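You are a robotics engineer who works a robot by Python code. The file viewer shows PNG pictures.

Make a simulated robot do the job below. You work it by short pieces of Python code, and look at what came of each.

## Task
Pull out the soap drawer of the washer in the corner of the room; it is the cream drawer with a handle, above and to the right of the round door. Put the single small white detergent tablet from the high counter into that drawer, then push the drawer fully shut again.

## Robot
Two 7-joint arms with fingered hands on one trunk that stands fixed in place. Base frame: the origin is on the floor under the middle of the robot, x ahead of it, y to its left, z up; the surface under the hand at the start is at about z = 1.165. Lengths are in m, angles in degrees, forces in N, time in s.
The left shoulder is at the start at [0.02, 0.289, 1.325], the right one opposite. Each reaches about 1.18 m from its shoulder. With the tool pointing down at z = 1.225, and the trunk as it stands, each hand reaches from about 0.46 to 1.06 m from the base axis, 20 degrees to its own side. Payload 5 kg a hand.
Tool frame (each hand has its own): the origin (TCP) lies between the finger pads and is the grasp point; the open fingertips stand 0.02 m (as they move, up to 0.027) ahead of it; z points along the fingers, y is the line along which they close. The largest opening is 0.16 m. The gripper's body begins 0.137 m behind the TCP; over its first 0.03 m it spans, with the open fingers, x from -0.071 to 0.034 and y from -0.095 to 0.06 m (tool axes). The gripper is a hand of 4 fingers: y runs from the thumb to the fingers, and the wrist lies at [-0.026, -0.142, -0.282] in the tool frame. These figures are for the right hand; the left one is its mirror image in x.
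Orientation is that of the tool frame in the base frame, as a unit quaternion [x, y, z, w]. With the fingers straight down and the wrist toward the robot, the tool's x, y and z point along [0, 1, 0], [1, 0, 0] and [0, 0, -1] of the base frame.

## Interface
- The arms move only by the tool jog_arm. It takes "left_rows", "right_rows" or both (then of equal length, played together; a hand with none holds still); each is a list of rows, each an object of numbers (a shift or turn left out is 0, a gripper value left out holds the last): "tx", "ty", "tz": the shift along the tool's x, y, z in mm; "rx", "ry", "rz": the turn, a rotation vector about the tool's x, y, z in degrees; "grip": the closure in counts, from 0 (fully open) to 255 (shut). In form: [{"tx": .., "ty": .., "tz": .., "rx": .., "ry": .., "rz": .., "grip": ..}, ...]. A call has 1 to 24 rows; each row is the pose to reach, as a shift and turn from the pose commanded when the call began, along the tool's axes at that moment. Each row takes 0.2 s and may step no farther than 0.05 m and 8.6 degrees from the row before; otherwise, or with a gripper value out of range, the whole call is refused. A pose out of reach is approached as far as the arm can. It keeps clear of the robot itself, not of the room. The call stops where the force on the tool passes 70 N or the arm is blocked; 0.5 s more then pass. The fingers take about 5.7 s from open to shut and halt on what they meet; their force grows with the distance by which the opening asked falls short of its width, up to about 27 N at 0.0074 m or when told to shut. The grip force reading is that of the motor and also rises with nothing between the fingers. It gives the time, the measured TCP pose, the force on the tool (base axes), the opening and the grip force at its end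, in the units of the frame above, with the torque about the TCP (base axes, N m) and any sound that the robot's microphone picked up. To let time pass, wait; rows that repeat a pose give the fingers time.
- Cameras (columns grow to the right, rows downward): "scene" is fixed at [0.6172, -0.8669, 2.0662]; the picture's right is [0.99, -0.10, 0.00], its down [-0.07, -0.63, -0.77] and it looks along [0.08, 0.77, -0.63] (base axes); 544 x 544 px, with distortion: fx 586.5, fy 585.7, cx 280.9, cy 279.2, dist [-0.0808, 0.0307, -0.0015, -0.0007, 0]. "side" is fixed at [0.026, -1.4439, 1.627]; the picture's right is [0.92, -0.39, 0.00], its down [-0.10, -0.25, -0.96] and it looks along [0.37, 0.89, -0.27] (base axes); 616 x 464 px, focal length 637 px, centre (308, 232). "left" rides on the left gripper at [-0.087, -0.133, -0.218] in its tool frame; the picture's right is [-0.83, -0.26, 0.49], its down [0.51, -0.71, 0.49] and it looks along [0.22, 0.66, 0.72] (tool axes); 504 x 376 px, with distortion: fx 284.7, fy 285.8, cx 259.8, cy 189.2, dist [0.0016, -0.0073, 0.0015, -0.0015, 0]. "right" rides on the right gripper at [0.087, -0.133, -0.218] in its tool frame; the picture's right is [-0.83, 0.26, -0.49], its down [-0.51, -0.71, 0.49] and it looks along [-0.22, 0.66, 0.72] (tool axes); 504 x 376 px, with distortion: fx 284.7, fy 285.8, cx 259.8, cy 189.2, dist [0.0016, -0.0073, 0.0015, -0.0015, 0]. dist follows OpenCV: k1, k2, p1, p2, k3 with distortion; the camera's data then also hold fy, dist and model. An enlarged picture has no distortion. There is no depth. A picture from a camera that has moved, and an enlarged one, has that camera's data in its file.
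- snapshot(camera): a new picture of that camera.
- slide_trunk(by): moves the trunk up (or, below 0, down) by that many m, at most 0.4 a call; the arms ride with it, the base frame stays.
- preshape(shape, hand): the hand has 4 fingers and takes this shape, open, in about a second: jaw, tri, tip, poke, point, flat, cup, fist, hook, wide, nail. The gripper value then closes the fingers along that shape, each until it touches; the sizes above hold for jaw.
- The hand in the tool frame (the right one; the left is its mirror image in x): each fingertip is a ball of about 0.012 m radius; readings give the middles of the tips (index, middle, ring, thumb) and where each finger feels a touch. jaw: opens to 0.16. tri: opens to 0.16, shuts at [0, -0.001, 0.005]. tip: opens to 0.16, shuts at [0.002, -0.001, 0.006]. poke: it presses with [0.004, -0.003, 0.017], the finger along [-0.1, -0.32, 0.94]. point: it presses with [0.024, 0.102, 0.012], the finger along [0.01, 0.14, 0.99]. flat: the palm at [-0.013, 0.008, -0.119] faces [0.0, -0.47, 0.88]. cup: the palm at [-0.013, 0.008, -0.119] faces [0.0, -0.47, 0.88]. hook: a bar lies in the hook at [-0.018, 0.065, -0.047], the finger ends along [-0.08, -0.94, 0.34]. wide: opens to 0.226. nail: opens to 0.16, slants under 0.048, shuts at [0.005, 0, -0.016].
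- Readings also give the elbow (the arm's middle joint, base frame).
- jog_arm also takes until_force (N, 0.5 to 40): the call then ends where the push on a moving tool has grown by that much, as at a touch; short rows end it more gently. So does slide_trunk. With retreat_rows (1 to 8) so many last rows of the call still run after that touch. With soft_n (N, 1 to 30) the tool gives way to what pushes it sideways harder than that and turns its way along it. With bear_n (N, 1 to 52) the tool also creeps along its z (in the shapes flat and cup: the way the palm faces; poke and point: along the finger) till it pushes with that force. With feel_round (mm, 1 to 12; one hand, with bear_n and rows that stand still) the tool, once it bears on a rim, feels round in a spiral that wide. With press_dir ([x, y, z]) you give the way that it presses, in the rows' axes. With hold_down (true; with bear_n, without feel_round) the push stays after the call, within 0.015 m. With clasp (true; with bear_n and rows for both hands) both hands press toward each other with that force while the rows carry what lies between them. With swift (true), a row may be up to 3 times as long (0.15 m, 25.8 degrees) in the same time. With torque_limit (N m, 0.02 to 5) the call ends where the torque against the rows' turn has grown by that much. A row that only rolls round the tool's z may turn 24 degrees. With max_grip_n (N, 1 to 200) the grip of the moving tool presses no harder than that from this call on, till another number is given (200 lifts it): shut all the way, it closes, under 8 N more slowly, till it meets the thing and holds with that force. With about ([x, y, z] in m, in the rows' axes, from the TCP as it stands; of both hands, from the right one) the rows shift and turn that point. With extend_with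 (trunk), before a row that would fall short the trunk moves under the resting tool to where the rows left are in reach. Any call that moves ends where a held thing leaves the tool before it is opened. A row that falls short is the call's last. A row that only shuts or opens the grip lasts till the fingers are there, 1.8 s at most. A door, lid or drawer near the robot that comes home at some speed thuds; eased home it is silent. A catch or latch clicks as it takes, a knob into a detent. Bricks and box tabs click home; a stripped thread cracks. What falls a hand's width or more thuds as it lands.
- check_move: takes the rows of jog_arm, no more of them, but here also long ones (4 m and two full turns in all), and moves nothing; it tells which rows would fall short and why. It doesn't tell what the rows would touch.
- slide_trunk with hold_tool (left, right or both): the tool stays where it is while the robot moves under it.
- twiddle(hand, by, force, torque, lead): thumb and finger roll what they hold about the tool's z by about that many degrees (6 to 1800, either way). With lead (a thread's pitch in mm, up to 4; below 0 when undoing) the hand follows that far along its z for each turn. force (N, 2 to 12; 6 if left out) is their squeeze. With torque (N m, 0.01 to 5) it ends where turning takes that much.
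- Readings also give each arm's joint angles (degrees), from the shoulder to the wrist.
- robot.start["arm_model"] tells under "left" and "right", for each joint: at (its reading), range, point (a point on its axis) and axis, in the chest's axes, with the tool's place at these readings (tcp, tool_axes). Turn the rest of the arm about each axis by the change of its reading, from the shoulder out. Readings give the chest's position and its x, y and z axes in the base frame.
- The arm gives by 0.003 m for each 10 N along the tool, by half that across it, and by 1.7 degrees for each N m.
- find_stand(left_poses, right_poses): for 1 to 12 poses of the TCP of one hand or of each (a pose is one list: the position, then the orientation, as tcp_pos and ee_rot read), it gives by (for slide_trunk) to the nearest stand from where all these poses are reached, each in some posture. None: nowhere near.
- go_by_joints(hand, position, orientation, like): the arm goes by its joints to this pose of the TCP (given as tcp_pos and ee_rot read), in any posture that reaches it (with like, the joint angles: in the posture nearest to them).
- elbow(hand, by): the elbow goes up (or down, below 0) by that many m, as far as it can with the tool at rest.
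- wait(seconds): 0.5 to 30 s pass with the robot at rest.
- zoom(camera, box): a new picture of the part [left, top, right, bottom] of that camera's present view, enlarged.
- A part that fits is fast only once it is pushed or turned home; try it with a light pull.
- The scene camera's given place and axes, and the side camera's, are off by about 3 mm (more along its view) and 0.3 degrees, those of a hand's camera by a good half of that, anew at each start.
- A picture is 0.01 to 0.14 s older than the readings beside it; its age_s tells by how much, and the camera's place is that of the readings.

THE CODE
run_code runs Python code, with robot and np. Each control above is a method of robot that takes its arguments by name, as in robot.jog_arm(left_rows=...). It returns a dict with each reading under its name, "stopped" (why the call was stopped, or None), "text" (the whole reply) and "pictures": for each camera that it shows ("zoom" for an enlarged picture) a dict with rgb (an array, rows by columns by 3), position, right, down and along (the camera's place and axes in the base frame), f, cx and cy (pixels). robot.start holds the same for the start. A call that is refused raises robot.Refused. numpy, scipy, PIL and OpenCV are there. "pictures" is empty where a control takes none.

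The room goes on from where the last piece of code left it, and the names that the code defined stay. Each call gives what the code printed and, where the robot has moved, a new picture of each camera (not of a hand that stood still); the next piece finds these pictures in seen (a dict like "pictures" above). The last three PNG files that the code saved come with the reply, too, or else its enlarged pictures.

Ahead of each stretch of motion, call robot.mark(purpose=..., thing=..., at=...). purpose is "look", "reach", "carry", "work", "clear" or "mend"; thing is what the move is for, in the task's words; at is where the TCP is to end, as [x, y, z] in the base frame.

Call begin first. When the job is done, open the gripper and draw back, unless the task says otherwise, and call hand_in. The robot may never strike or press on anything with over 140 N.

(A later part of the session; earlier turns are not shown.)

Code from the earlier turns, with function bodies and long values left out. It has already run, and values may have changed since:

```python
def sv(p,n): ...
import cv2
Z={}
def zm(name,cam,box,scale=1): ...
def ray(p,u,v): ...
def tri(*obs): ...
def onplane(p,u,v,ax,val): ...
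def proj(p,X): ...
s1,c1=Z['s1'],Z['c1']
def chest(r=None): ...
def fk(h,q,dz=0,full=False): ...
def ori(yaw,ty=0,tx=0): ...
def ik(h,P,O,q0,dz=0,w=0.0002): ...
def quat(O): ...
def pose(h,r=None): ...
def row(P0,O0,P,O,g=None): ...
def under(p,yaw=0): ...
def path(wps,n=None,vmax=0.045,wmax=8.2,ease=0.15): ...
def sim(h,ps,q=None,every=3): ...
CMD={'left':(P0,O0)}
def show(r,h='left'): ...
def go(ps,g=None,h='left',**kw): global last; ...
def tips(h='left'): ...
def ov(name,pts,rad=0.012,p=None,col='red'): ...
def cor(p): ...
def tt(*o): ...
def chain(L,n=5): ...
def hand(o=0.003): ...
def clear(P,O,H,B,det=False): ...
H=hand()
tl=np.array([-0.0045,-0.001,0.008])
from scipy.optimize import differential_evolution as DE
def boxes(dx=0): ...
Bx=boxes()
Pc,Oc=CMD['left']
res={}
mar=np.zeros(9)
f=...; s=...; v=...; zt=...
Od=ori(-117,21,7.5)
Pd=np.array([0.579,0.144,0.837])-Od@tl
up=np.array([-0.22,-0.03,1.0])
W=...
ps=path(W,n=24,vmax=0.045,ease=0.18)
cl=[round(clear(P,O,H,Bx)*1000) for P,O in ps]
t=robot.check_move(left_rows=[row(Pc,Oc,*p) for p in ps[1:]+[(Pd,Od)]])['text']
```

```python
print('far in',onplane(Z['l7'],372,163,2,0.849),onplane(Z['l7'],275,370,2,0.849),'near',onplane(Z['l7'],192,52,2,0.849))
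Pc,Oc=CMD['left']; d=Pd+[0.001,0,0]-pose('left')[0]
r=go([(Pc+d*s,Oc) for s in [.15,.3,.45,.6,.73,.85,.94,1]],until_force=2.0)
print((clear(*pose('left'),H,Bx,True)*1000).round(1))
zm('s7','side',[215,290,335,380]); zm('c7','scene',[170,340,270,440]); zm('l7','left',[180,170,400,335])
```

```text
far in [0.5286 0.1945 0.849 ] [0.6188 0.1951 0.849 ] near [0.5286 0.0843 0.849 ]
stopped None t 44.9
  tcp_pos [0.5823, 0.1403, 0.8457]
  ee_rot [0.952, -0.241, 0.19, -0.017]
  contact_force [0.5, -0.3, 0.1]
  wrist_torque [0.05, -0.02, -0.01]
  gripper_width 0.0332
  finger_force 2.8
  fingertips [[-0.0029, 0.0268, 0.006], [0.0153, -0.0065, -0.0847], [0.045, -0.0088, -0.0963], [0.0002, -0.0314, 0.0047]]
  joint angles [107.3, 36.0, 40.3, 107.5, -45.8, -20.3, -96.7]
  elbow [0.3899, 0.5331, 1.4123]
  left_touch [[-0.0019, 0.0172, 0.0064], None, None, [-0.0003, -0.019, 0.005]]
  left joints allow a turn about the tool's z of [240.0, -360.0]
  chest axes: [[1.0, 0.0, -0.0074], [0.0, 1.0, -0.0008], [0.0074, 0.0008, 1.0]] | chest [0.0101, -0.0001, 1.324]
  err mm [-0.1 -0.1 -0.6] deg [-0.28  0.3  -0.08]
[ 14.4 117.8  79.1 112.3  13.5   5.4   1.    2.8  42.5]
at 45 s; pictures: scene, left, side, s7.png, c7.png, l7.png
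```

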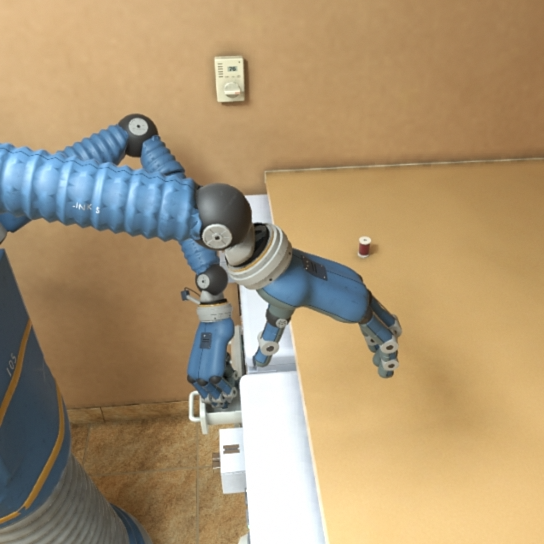

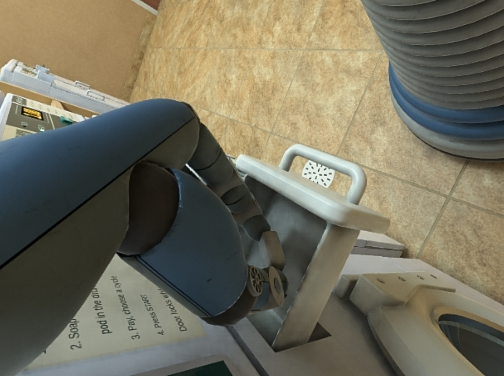

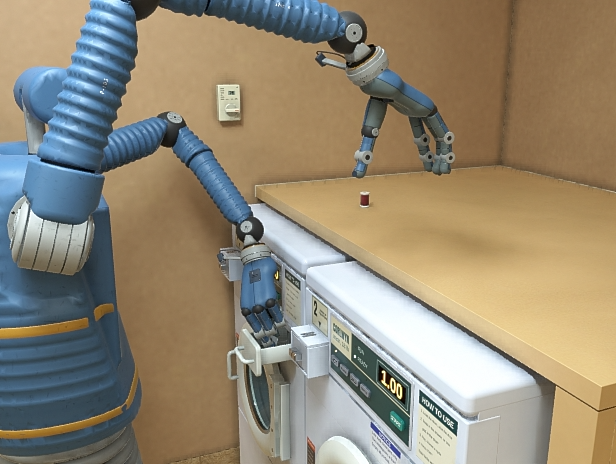

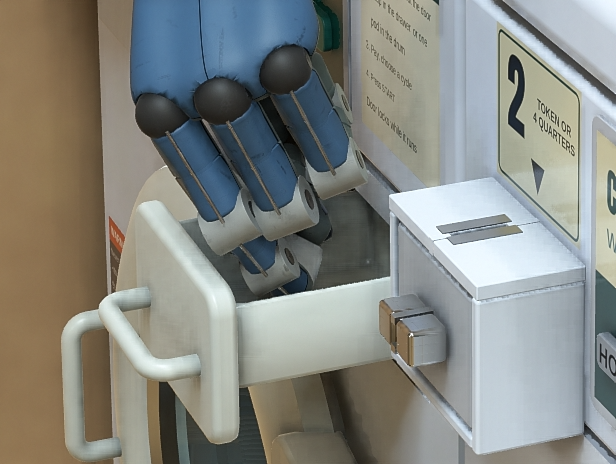

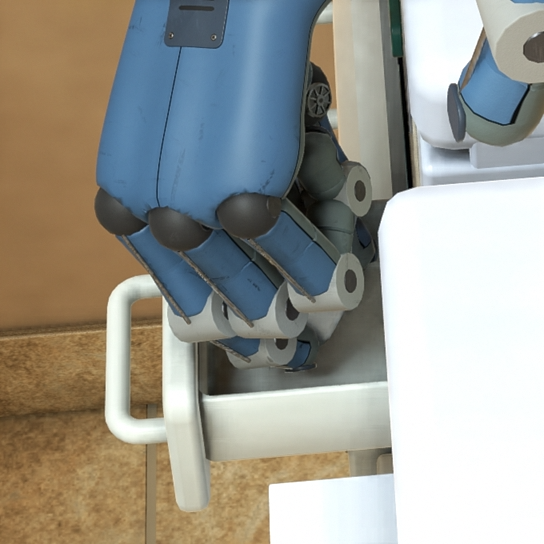

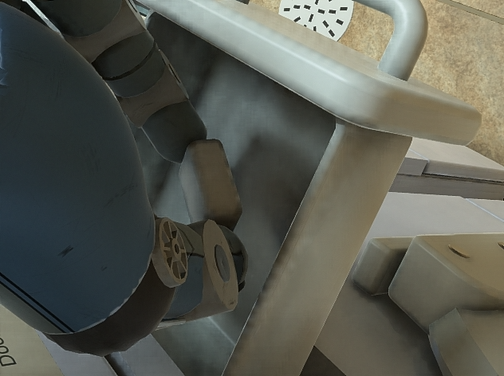

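```python
Pc,Oc=CMD['left']; Pl=Pc+[0,0,-0.005]
r=go([(Pc+[0,0,-.003],Oc),(Pl,Oc),(Pl,Oc),(Pl,Oc)],[255,255,191,191])
zm('c7','scene',[170,340,270,440]); zm('l7','left',[180,170,400,335])
```

```text
stopped None t 46.9
  tcp_pos [0.5812, 0.1411, 0.8426]
  ee_rot [0.952, -0.241, 0.19, -0.017]
  contact_force [0.0, -0.6, -0.5]
  wrist_torque [0.01, 0.0, -0.01]
  gripper_width 0.0386
  finger_force 0.2
  fingertips [[-0.0016, 0.0315, 0.0075], [0.0154, -0.0051, -0.075], [0.0446, -0.0115, -0.0873], [-0.0003, -0.0344, 0.005]]
  joint angles [106.7, 35.9, 40.3, 107.2, -45.9, -20.0, -97.0]
  elbow [0.3865, 0.5352, 1.4075]
  left_mean force [0.11, -0.12, -0.11]
  right_mean force [-0.07, 0.26, 0.32]
  left joints allow a turn about the tool's z of [240.0, -360.0]
  chest axes: [[1.0, 0.0, -0.0073], [0.0, 1.0, -0.0008], [0.0073, 0.0008, 1.0]] | chest [0.01, -0.0001, 1.324]
  err mm [-1.2  0.7  1.3] deg [-0.28  0.3  -0.08]
at 47 s; pictures: scene, left, side, c7.png, l7.png
```

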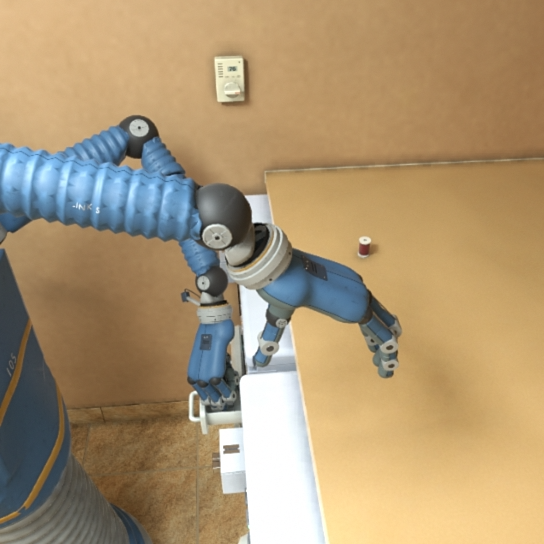

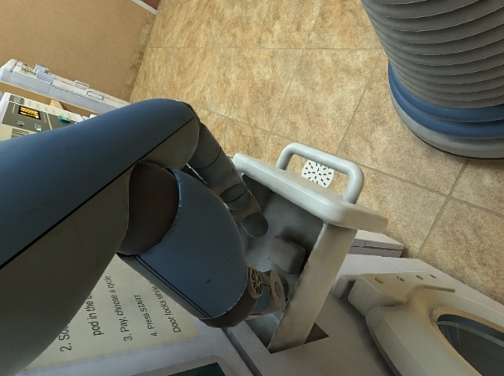

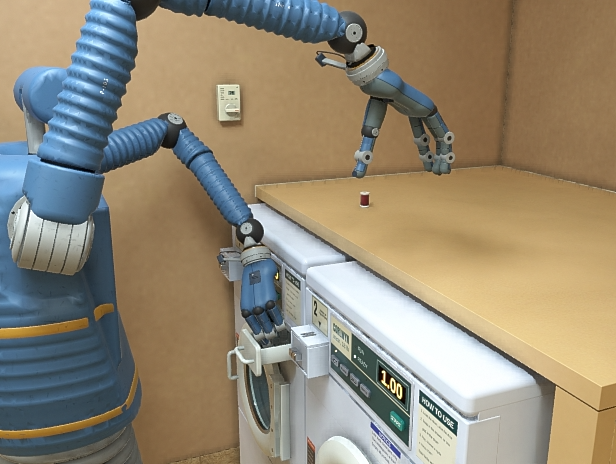

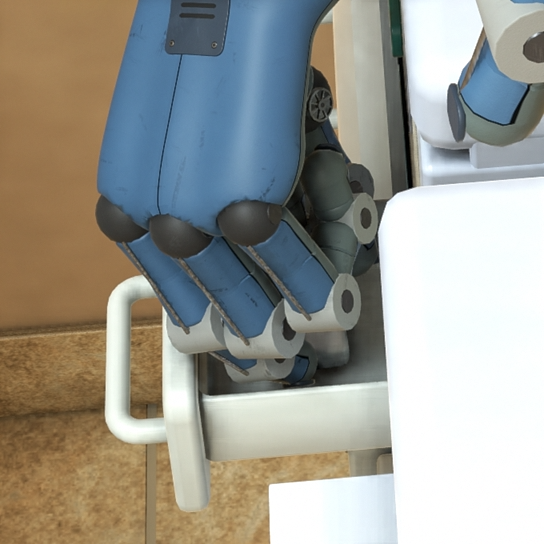

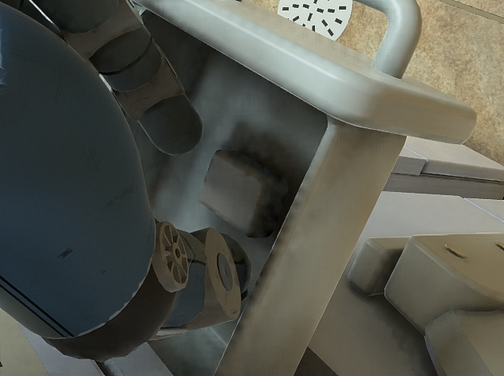

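```python
Pc,Oc=CMD['left']; Op=ori(-93,50,0); Pp=np.array([0.478,0.139,0.8465])
W=[(Pc,Oc),(Pc+up*0.04,Oc),(np.array([0.525,0.139,0.905]),ori(-106,34,4)),(np.array([0.474,0.139,0.878]),ori(-96,46,1)),(Pp,Op)]
ps=path(W,vmax=0.02,wmax=6,ease=0.2)
cl=[round(clear(P,O,H,Bx)*1000) for P,O in ps]; print(len(ps),cl)
print((clear(Pp,Op,H,Bx,True)*1000).round(1)); print((clear(Pp+[0.12,0,0],Op,H,boxes(0.109),True)*1000).round(1))
t=robot.check_move(left_rows=[row(Pc,Oc,*p) for p in ps+[(Pp+[x,0,0],Op) for x in (.04,.08,.13)]])['text']; print(t)
if t.startswith('every') and min(cl[2:])>6:
    robot.mark(purpose='reach',thing='front of the soap drawer',at=Pp.tolist())
    r=go(ps)
    zm('s7','side',[215,290,335,380]); zm('c7','scene',[170,340,270,440]); zm('l7','left',[180,170,400,335])
```

```text
13 [1, 4, 15, 20, 18, 18, 20, 16, 16, 14, 12, 10, 9]
[135.4 312.  163.2 151.4 142.2   9.4  34.7  30.    9. ]
[ 15.4 224.2  91.2 123.3  44.9  -1.6  25.1  19.6   9. ]
every row is in reach
left fingertips at the last pose, as now bent (base frame): [[0.609, 0.107, 0.841], [0.559, 0.146, 0.906], [0.569, 0.152, 0.937], [0.612, 0.173, 0.844]]
stopped None t 50.0
  tcp_pos [0.4753, 0.1391, 0.8464]
  ee_rot [0.906, -0.023, 0.422, 0.012]
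  contact_force [0.2, 0.3, -0.9]
  wrist_torque [-0.01, -0.02, 0.01]
  gripper_width 0.0386
  finger_force 0.0
  fingertips [[-0.0016, 0.0315, 0.0075], [0.0149, -0.0064, -0.0744], [0.0446, -0.0115, -0.0873], [-0.0003, -0.0344, 0.005]]
  joint angles [104.0, 27.1, 14.1, 137.7, -41.5, 62.4, -108.5]
  elbow [0.4148, 0.4883, 1.3898]
  left joints allow a turn about the tool's z of [80.0, -220.0]
  chest axes: [[1.0, 0.0001, -0.0066], [-0.0001, 1.0, -0.0007], [0.0066, 0.0007, 1.0]] | chest [0.0094, 0.0021, 1.3245]
  err mm [-2.7  0.1 -0.1] deg [-0.13  0.05  0.03]
at 50 s; pictures: scene, left, side, s7.png, c7.png, l7.png
```

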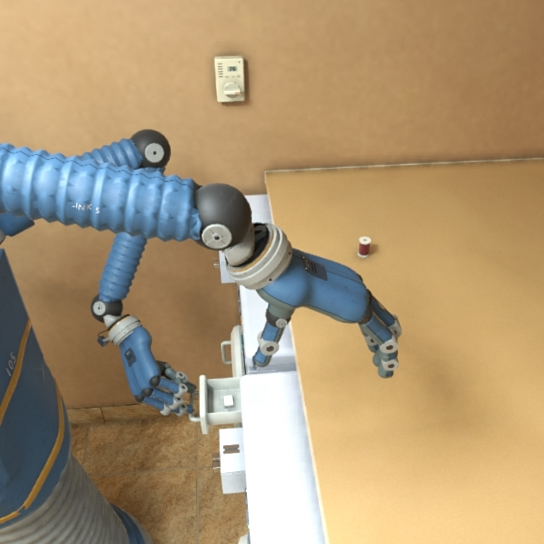

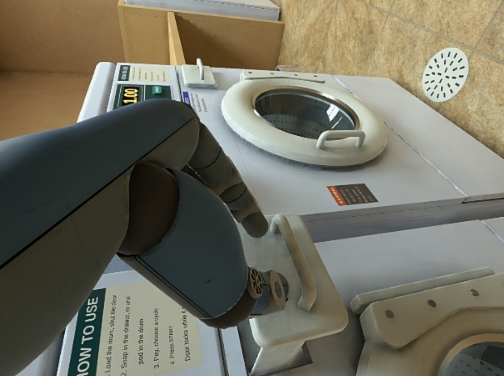

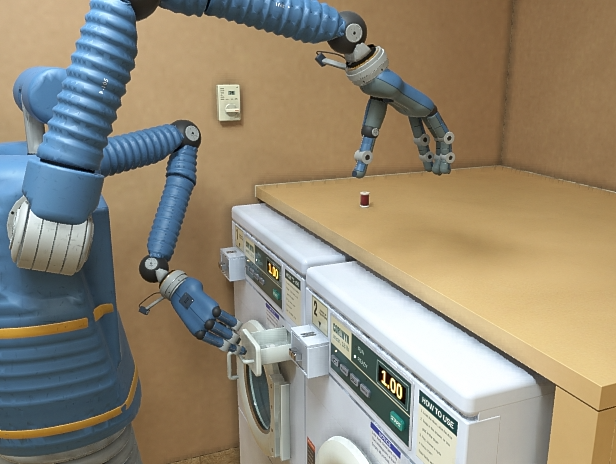

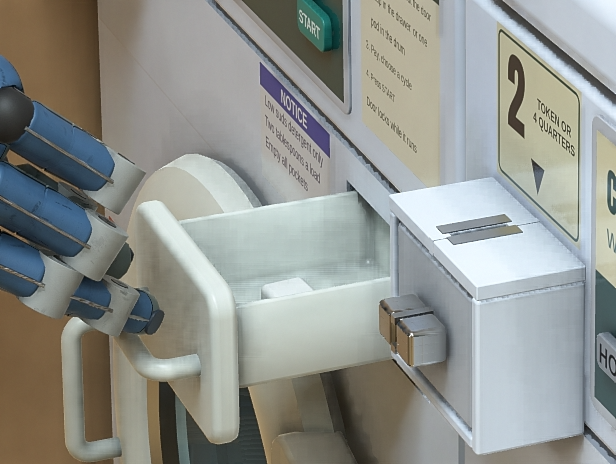

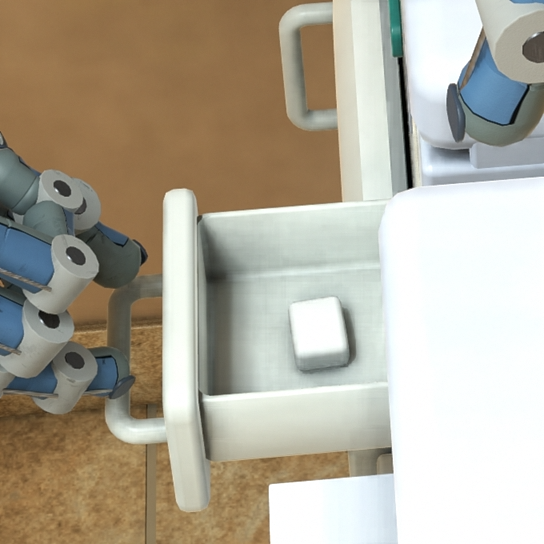

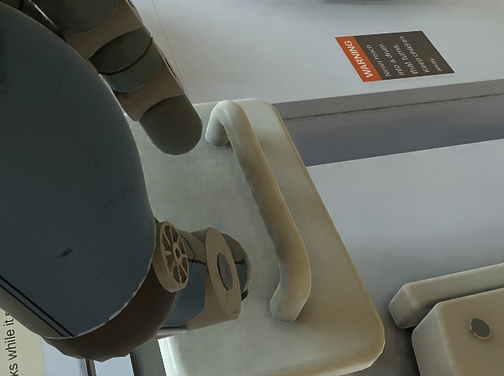

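```python
robot.mark(purpose='work',thing='soap drawer',at=[0.599,0.139,0.846])
Pc,Oc=CMD['left']
xs=list(np.linspace(0.008,0.112,14))+[0.116,0.119,0.1215,0.124,0.126,0.128,0.130,0.132,0.134]
r=go([(Pc+[x,0,-0.001],Oc) for x in xs],until_force=9)
print(r['text'])
zm('s1e','side',[260,305,340,365]); zm('c1e','scene',[200,365,290,455]); zm('l7','left',[180,190,420,370])
```

```text
stopped stopped in row 19 (left hand): the force on the tool changed by as much as was asked; the commanded pose now lies on the row's line, as far along as the tool got t 56.0
  tcp_pos [0.594, 0.1379, 0.8458]
  ee_rot [0.906, -0.02, 0.422, 0.011]
  contact_force [-6.2, -0.1, 0.6]
  wrist_torque [0.0, 0.05, 0.18]
  gripper_width 0.0386
  finger_force 0.0
  fingertips [[-0.0016, 0.0315, 0.0075], [0.0149, -0.0064, -0.0744], [0.0446, -0.0115, -0.0873], [-0.0006, -0.0344, 0.0055]]
  joint angles [108.2, 26.3, 17.6, 124.4, -42.4, 48.3, -97.6]
  elbow [0.4138, 0.476, 1.4184]
  left_touch [None, None, None, [0.0094, -0.0373, 0.0205]]
  left joints allow a turn about the tool's z of [90.0, -220.0]
  heard thud
  stopped in row 19 (left hand) the force on the tool changed by as much as was asked; the commanded pose now lies on the row's line, as far along as the tool got
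  stopped in row 19 (left hand): the force on the tool changed by as much as was asked; the commanded pose now lies on the row's line, as far along as the tool got | chest [0.0099, 0.002, 1.3242]
  err mm [-18.   -1.1   0.3] deg [-0.17  0.05  0.39]
t: 56.0
left_tcp_pos: [0.594, 0.1379, 0.8458]
left_ee_rot: [0.906, -0.02, 0.422, 0.011]
left_contact_force: [-6.2, -0.1, 0.6]
left_wrist_torque: [0.0, 0.05, 0.18]
left_gripper_width: 0.0386
left_finger_force: 0.0
left_shape: tip
left_fingertips: [[-0.0016, 0.0315, 0.0075], [0.0149, -0.0064, -0.0744], [0.0446, -0.0115, -0.0873], [-0.0006, -0.0344, 0.0055]]
left_touch: [-, -, -, [0.0094, -0.0373, 0.0205]]
left_joint angles: [108.2, 26.3, 17.6, 124.4, -42.4, 48.3, -97.6]
left_elbow: [0.4138, 0.476, 1.4184]
right_tcp_pos: [0.7473, -0.2387, 1.3867]
right_ee_rot: [0.708, 0.707, -0.001, 0.0]
right_contact_force: [0.1, 0.3, -0.6]
right_wrist_torque: [0.01, 0.02, -0.01]
right_gripper_width: 0.1595
right_finger_force: 0.0
right_shape: jaw
right_fingertips: [[0.0107, 0.0912, 0.0055], [-0.0191, 0.0919, 0.0061], [-0.0483, 0.0926, 0.0001], [-0.0003, -0.0932, 0.0034]]
right_joint angles: [162.8, -5.4, -3.2, 87.1, 9.1, -38.8, -4.6]
right_elbow: [0.1868, -0.248, 1.739]
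left joints allow a turn about the tool's z of: [90.0, -220.0]
trunk travel left (down, up): [-0.327, 0.363]
chest position: [0.0099, 0.002, 1.3242]
chest axes: [[1.0, -0.0001, -0.0069], [0.0001, 1.0, -0.0006], [0.0069, 0.0006, 1.0]]
heard: thud
stopped in row 19 (left hand): the force on the tool changed by as much as was asked; the commanded pose now lies on the row's line, as far along as the tool got
at 56 s; pictures: scene, left, side, s1e.png, c1e.png, l7.png
```

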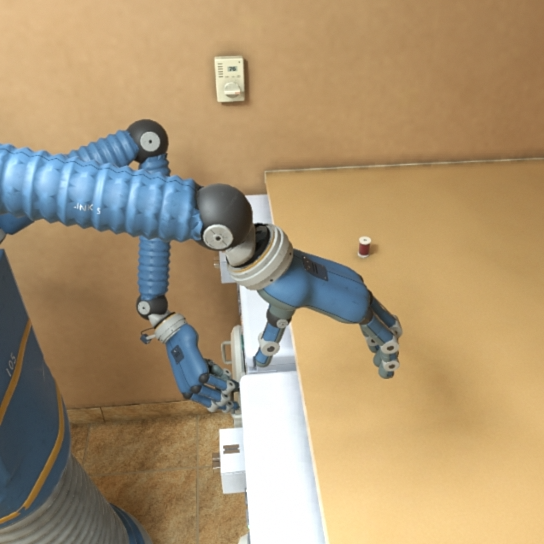

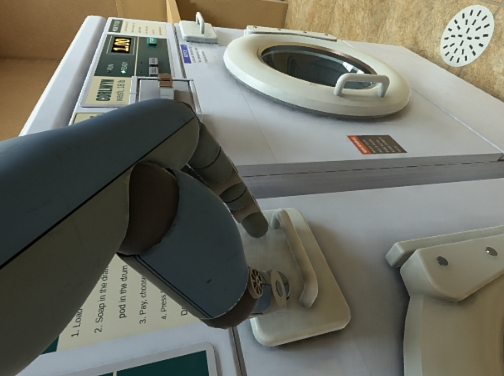

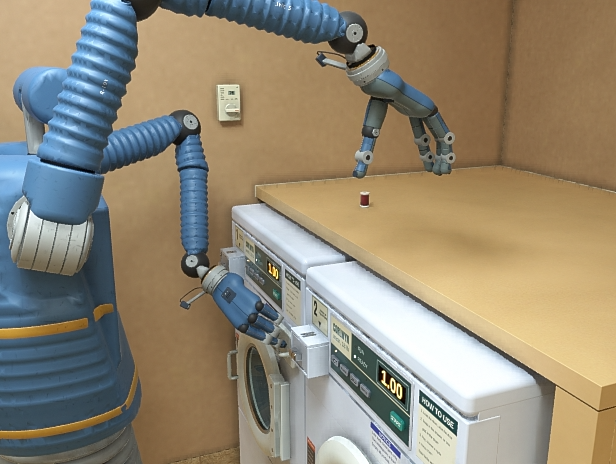

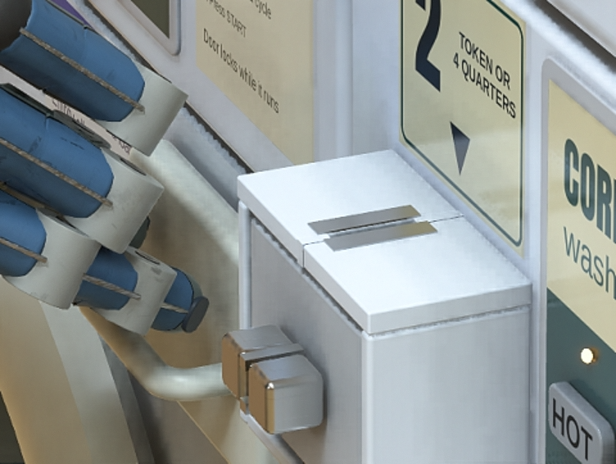

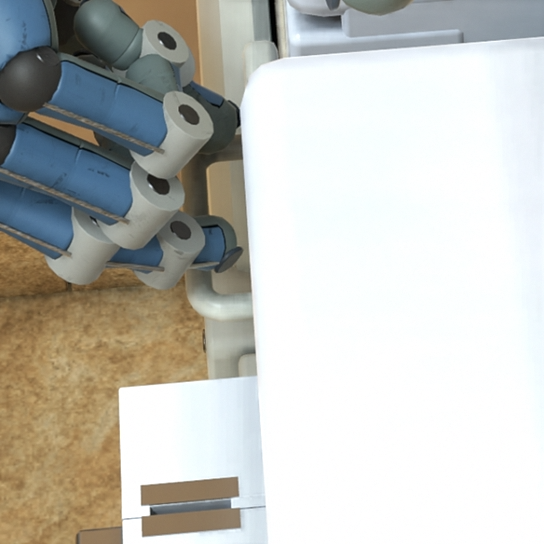

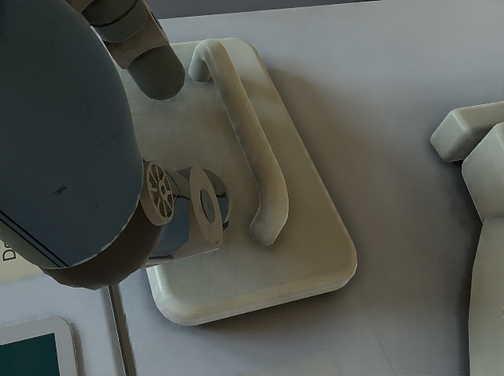

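```python
Pc,Oc=CMD['left']; Pe=np.array([0.48,0.19,0.94]); Oe=ori(-93,32,0)
ps=path([(Pc,Oc),(Pc+[-0.035,0.002,0.012],Oc),(Pe,Oe)],n=12,ease=0.25)
print([round(clear(P,O,hand(0.003+0.005*i),boxes(0.109))*1000) for i,(P,O) in enumerate(ps)])
t=robot.check_move(left_rows=[row(Pc,Oc,*p) for p in ps])['text']; print(t)
if t.startswith('every'):
    robot.mark(purpose='clear',thing='soap drawer',at=Pe.tolist())
    r=go(ps,[191,185,170,150,130,110,90,70,50,30,10,0])
    a=zm('s1e','side',[260,305,340,365]); b=zm('c1e','scene',[200,365,290,455])
    for new,old,(x0,y0,x1,y1) in [(a,s1,(70,130,235,410)),(b,c1,(175,125,240,330))]:
        g=lambda p: cv2.cvtColor(np.asarray(p['rgb']).astype('uint8'),cv2.COLOR_RGB2GRAY)
        m=cv2.matchTemplate(g(new),g(old)[y0:y1,x0:x1],cv2.TM_CCOEFF_NORMED); _,v,_,l=cv2.minMaxLoc(m); print('shift px',l[0]-x0,l[1]-y0,v)
    zm('pan','side',[200,200,400,464]); zm('floor','scene',[70,360,270,544])
```

```text
[6, 12, 18, 32, 50, 67, 85, 100, 109, 115, 118, 119]
every row is in reach
left fingertips at the last pose, as now bent (base frame): [[0.482, 0.16, 0.933], [0.455, 0.199, 1.01], [0.474, 0.203, 1.037], [0.485, 0.225, 0.935]]
stopped None t 58.9
  tcp_pos [0.4813, 0.1924, 0.94]
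  ee_rot [0.961, -0.027, 0.276, 0.009]
  contact_force [0.4, 0.0, 0.4]
  wrist_torque [-0.03, 0.01, 0.01]
  gripper_width 0.1447
  finger_force 0.1
  fingertips [[-0.0005, 0.09, 0.004], [0.0149, -0.0064, -0.0744], [0.0446, -0.0115, -0.0873], [-0.0002, -0.0915, 0.0043]]
  joint angles [133.5, 36.7, 8.9, 139.7, -43.8, 23.1, -86.2]
  elbow [0.3061, 0.5504, 1.5498]
  left joints allow a turn about the tool's z of [220.0, -20.0]
  chest axes: [[1.0, 0.0, -0.0064], [0.0, 1.0, -0.0013], [0.0064, 0.0013, 1.0]] | chest [0.0073, 0.0009, 1.3246]
  err mm [1.3 2.4 0. ] deg [-0.14 -0.04 -0.26]
shift px 0 0 0.985842227935791
shift px 0 0 0.982334315776825
at 60 s; pictures: scene, left, side, c1e.png, pan.png, floor.png
```

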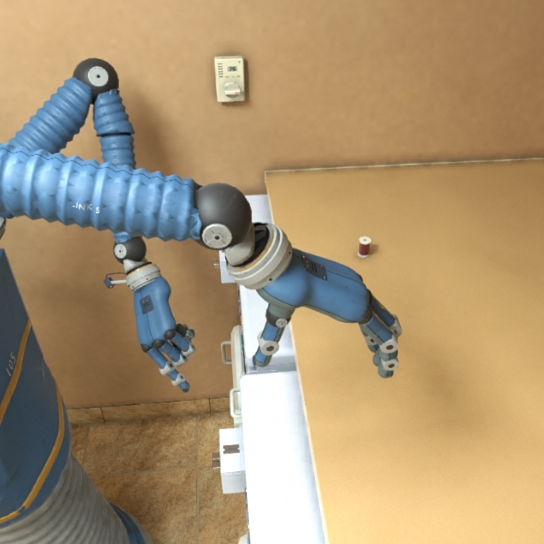

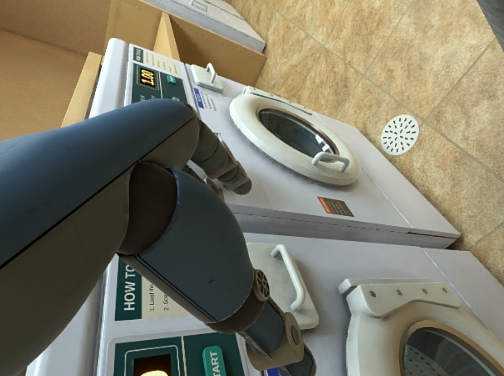

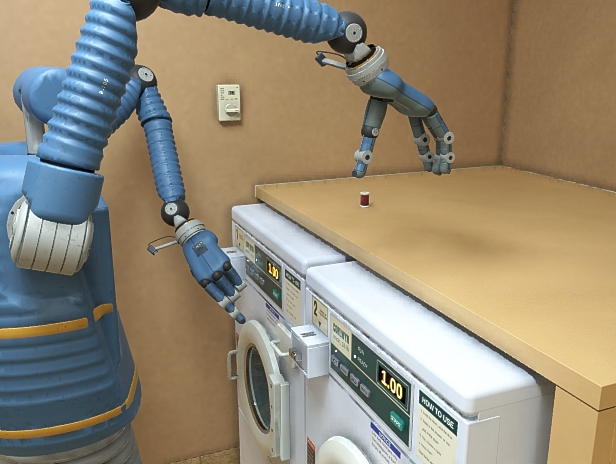

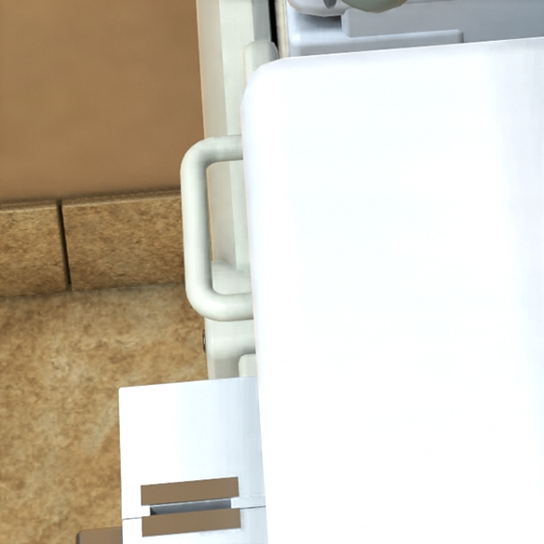

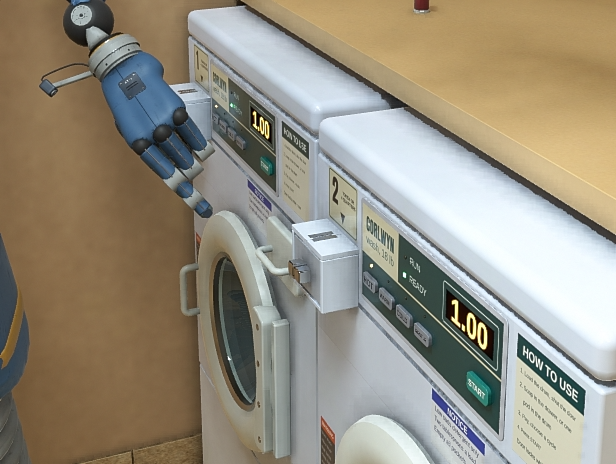

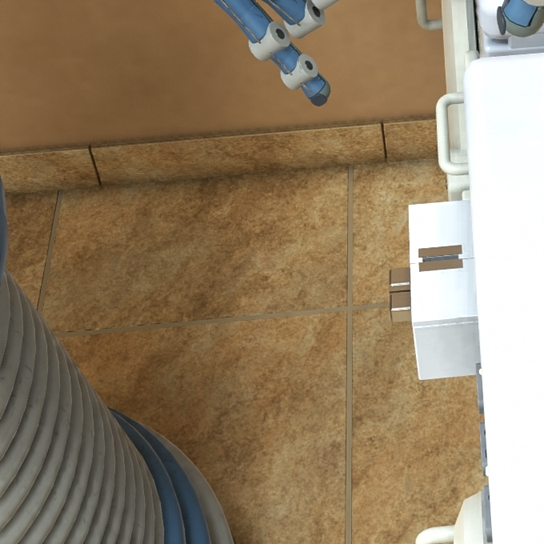

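Request:
hand_in()

```text
Handed in.
```

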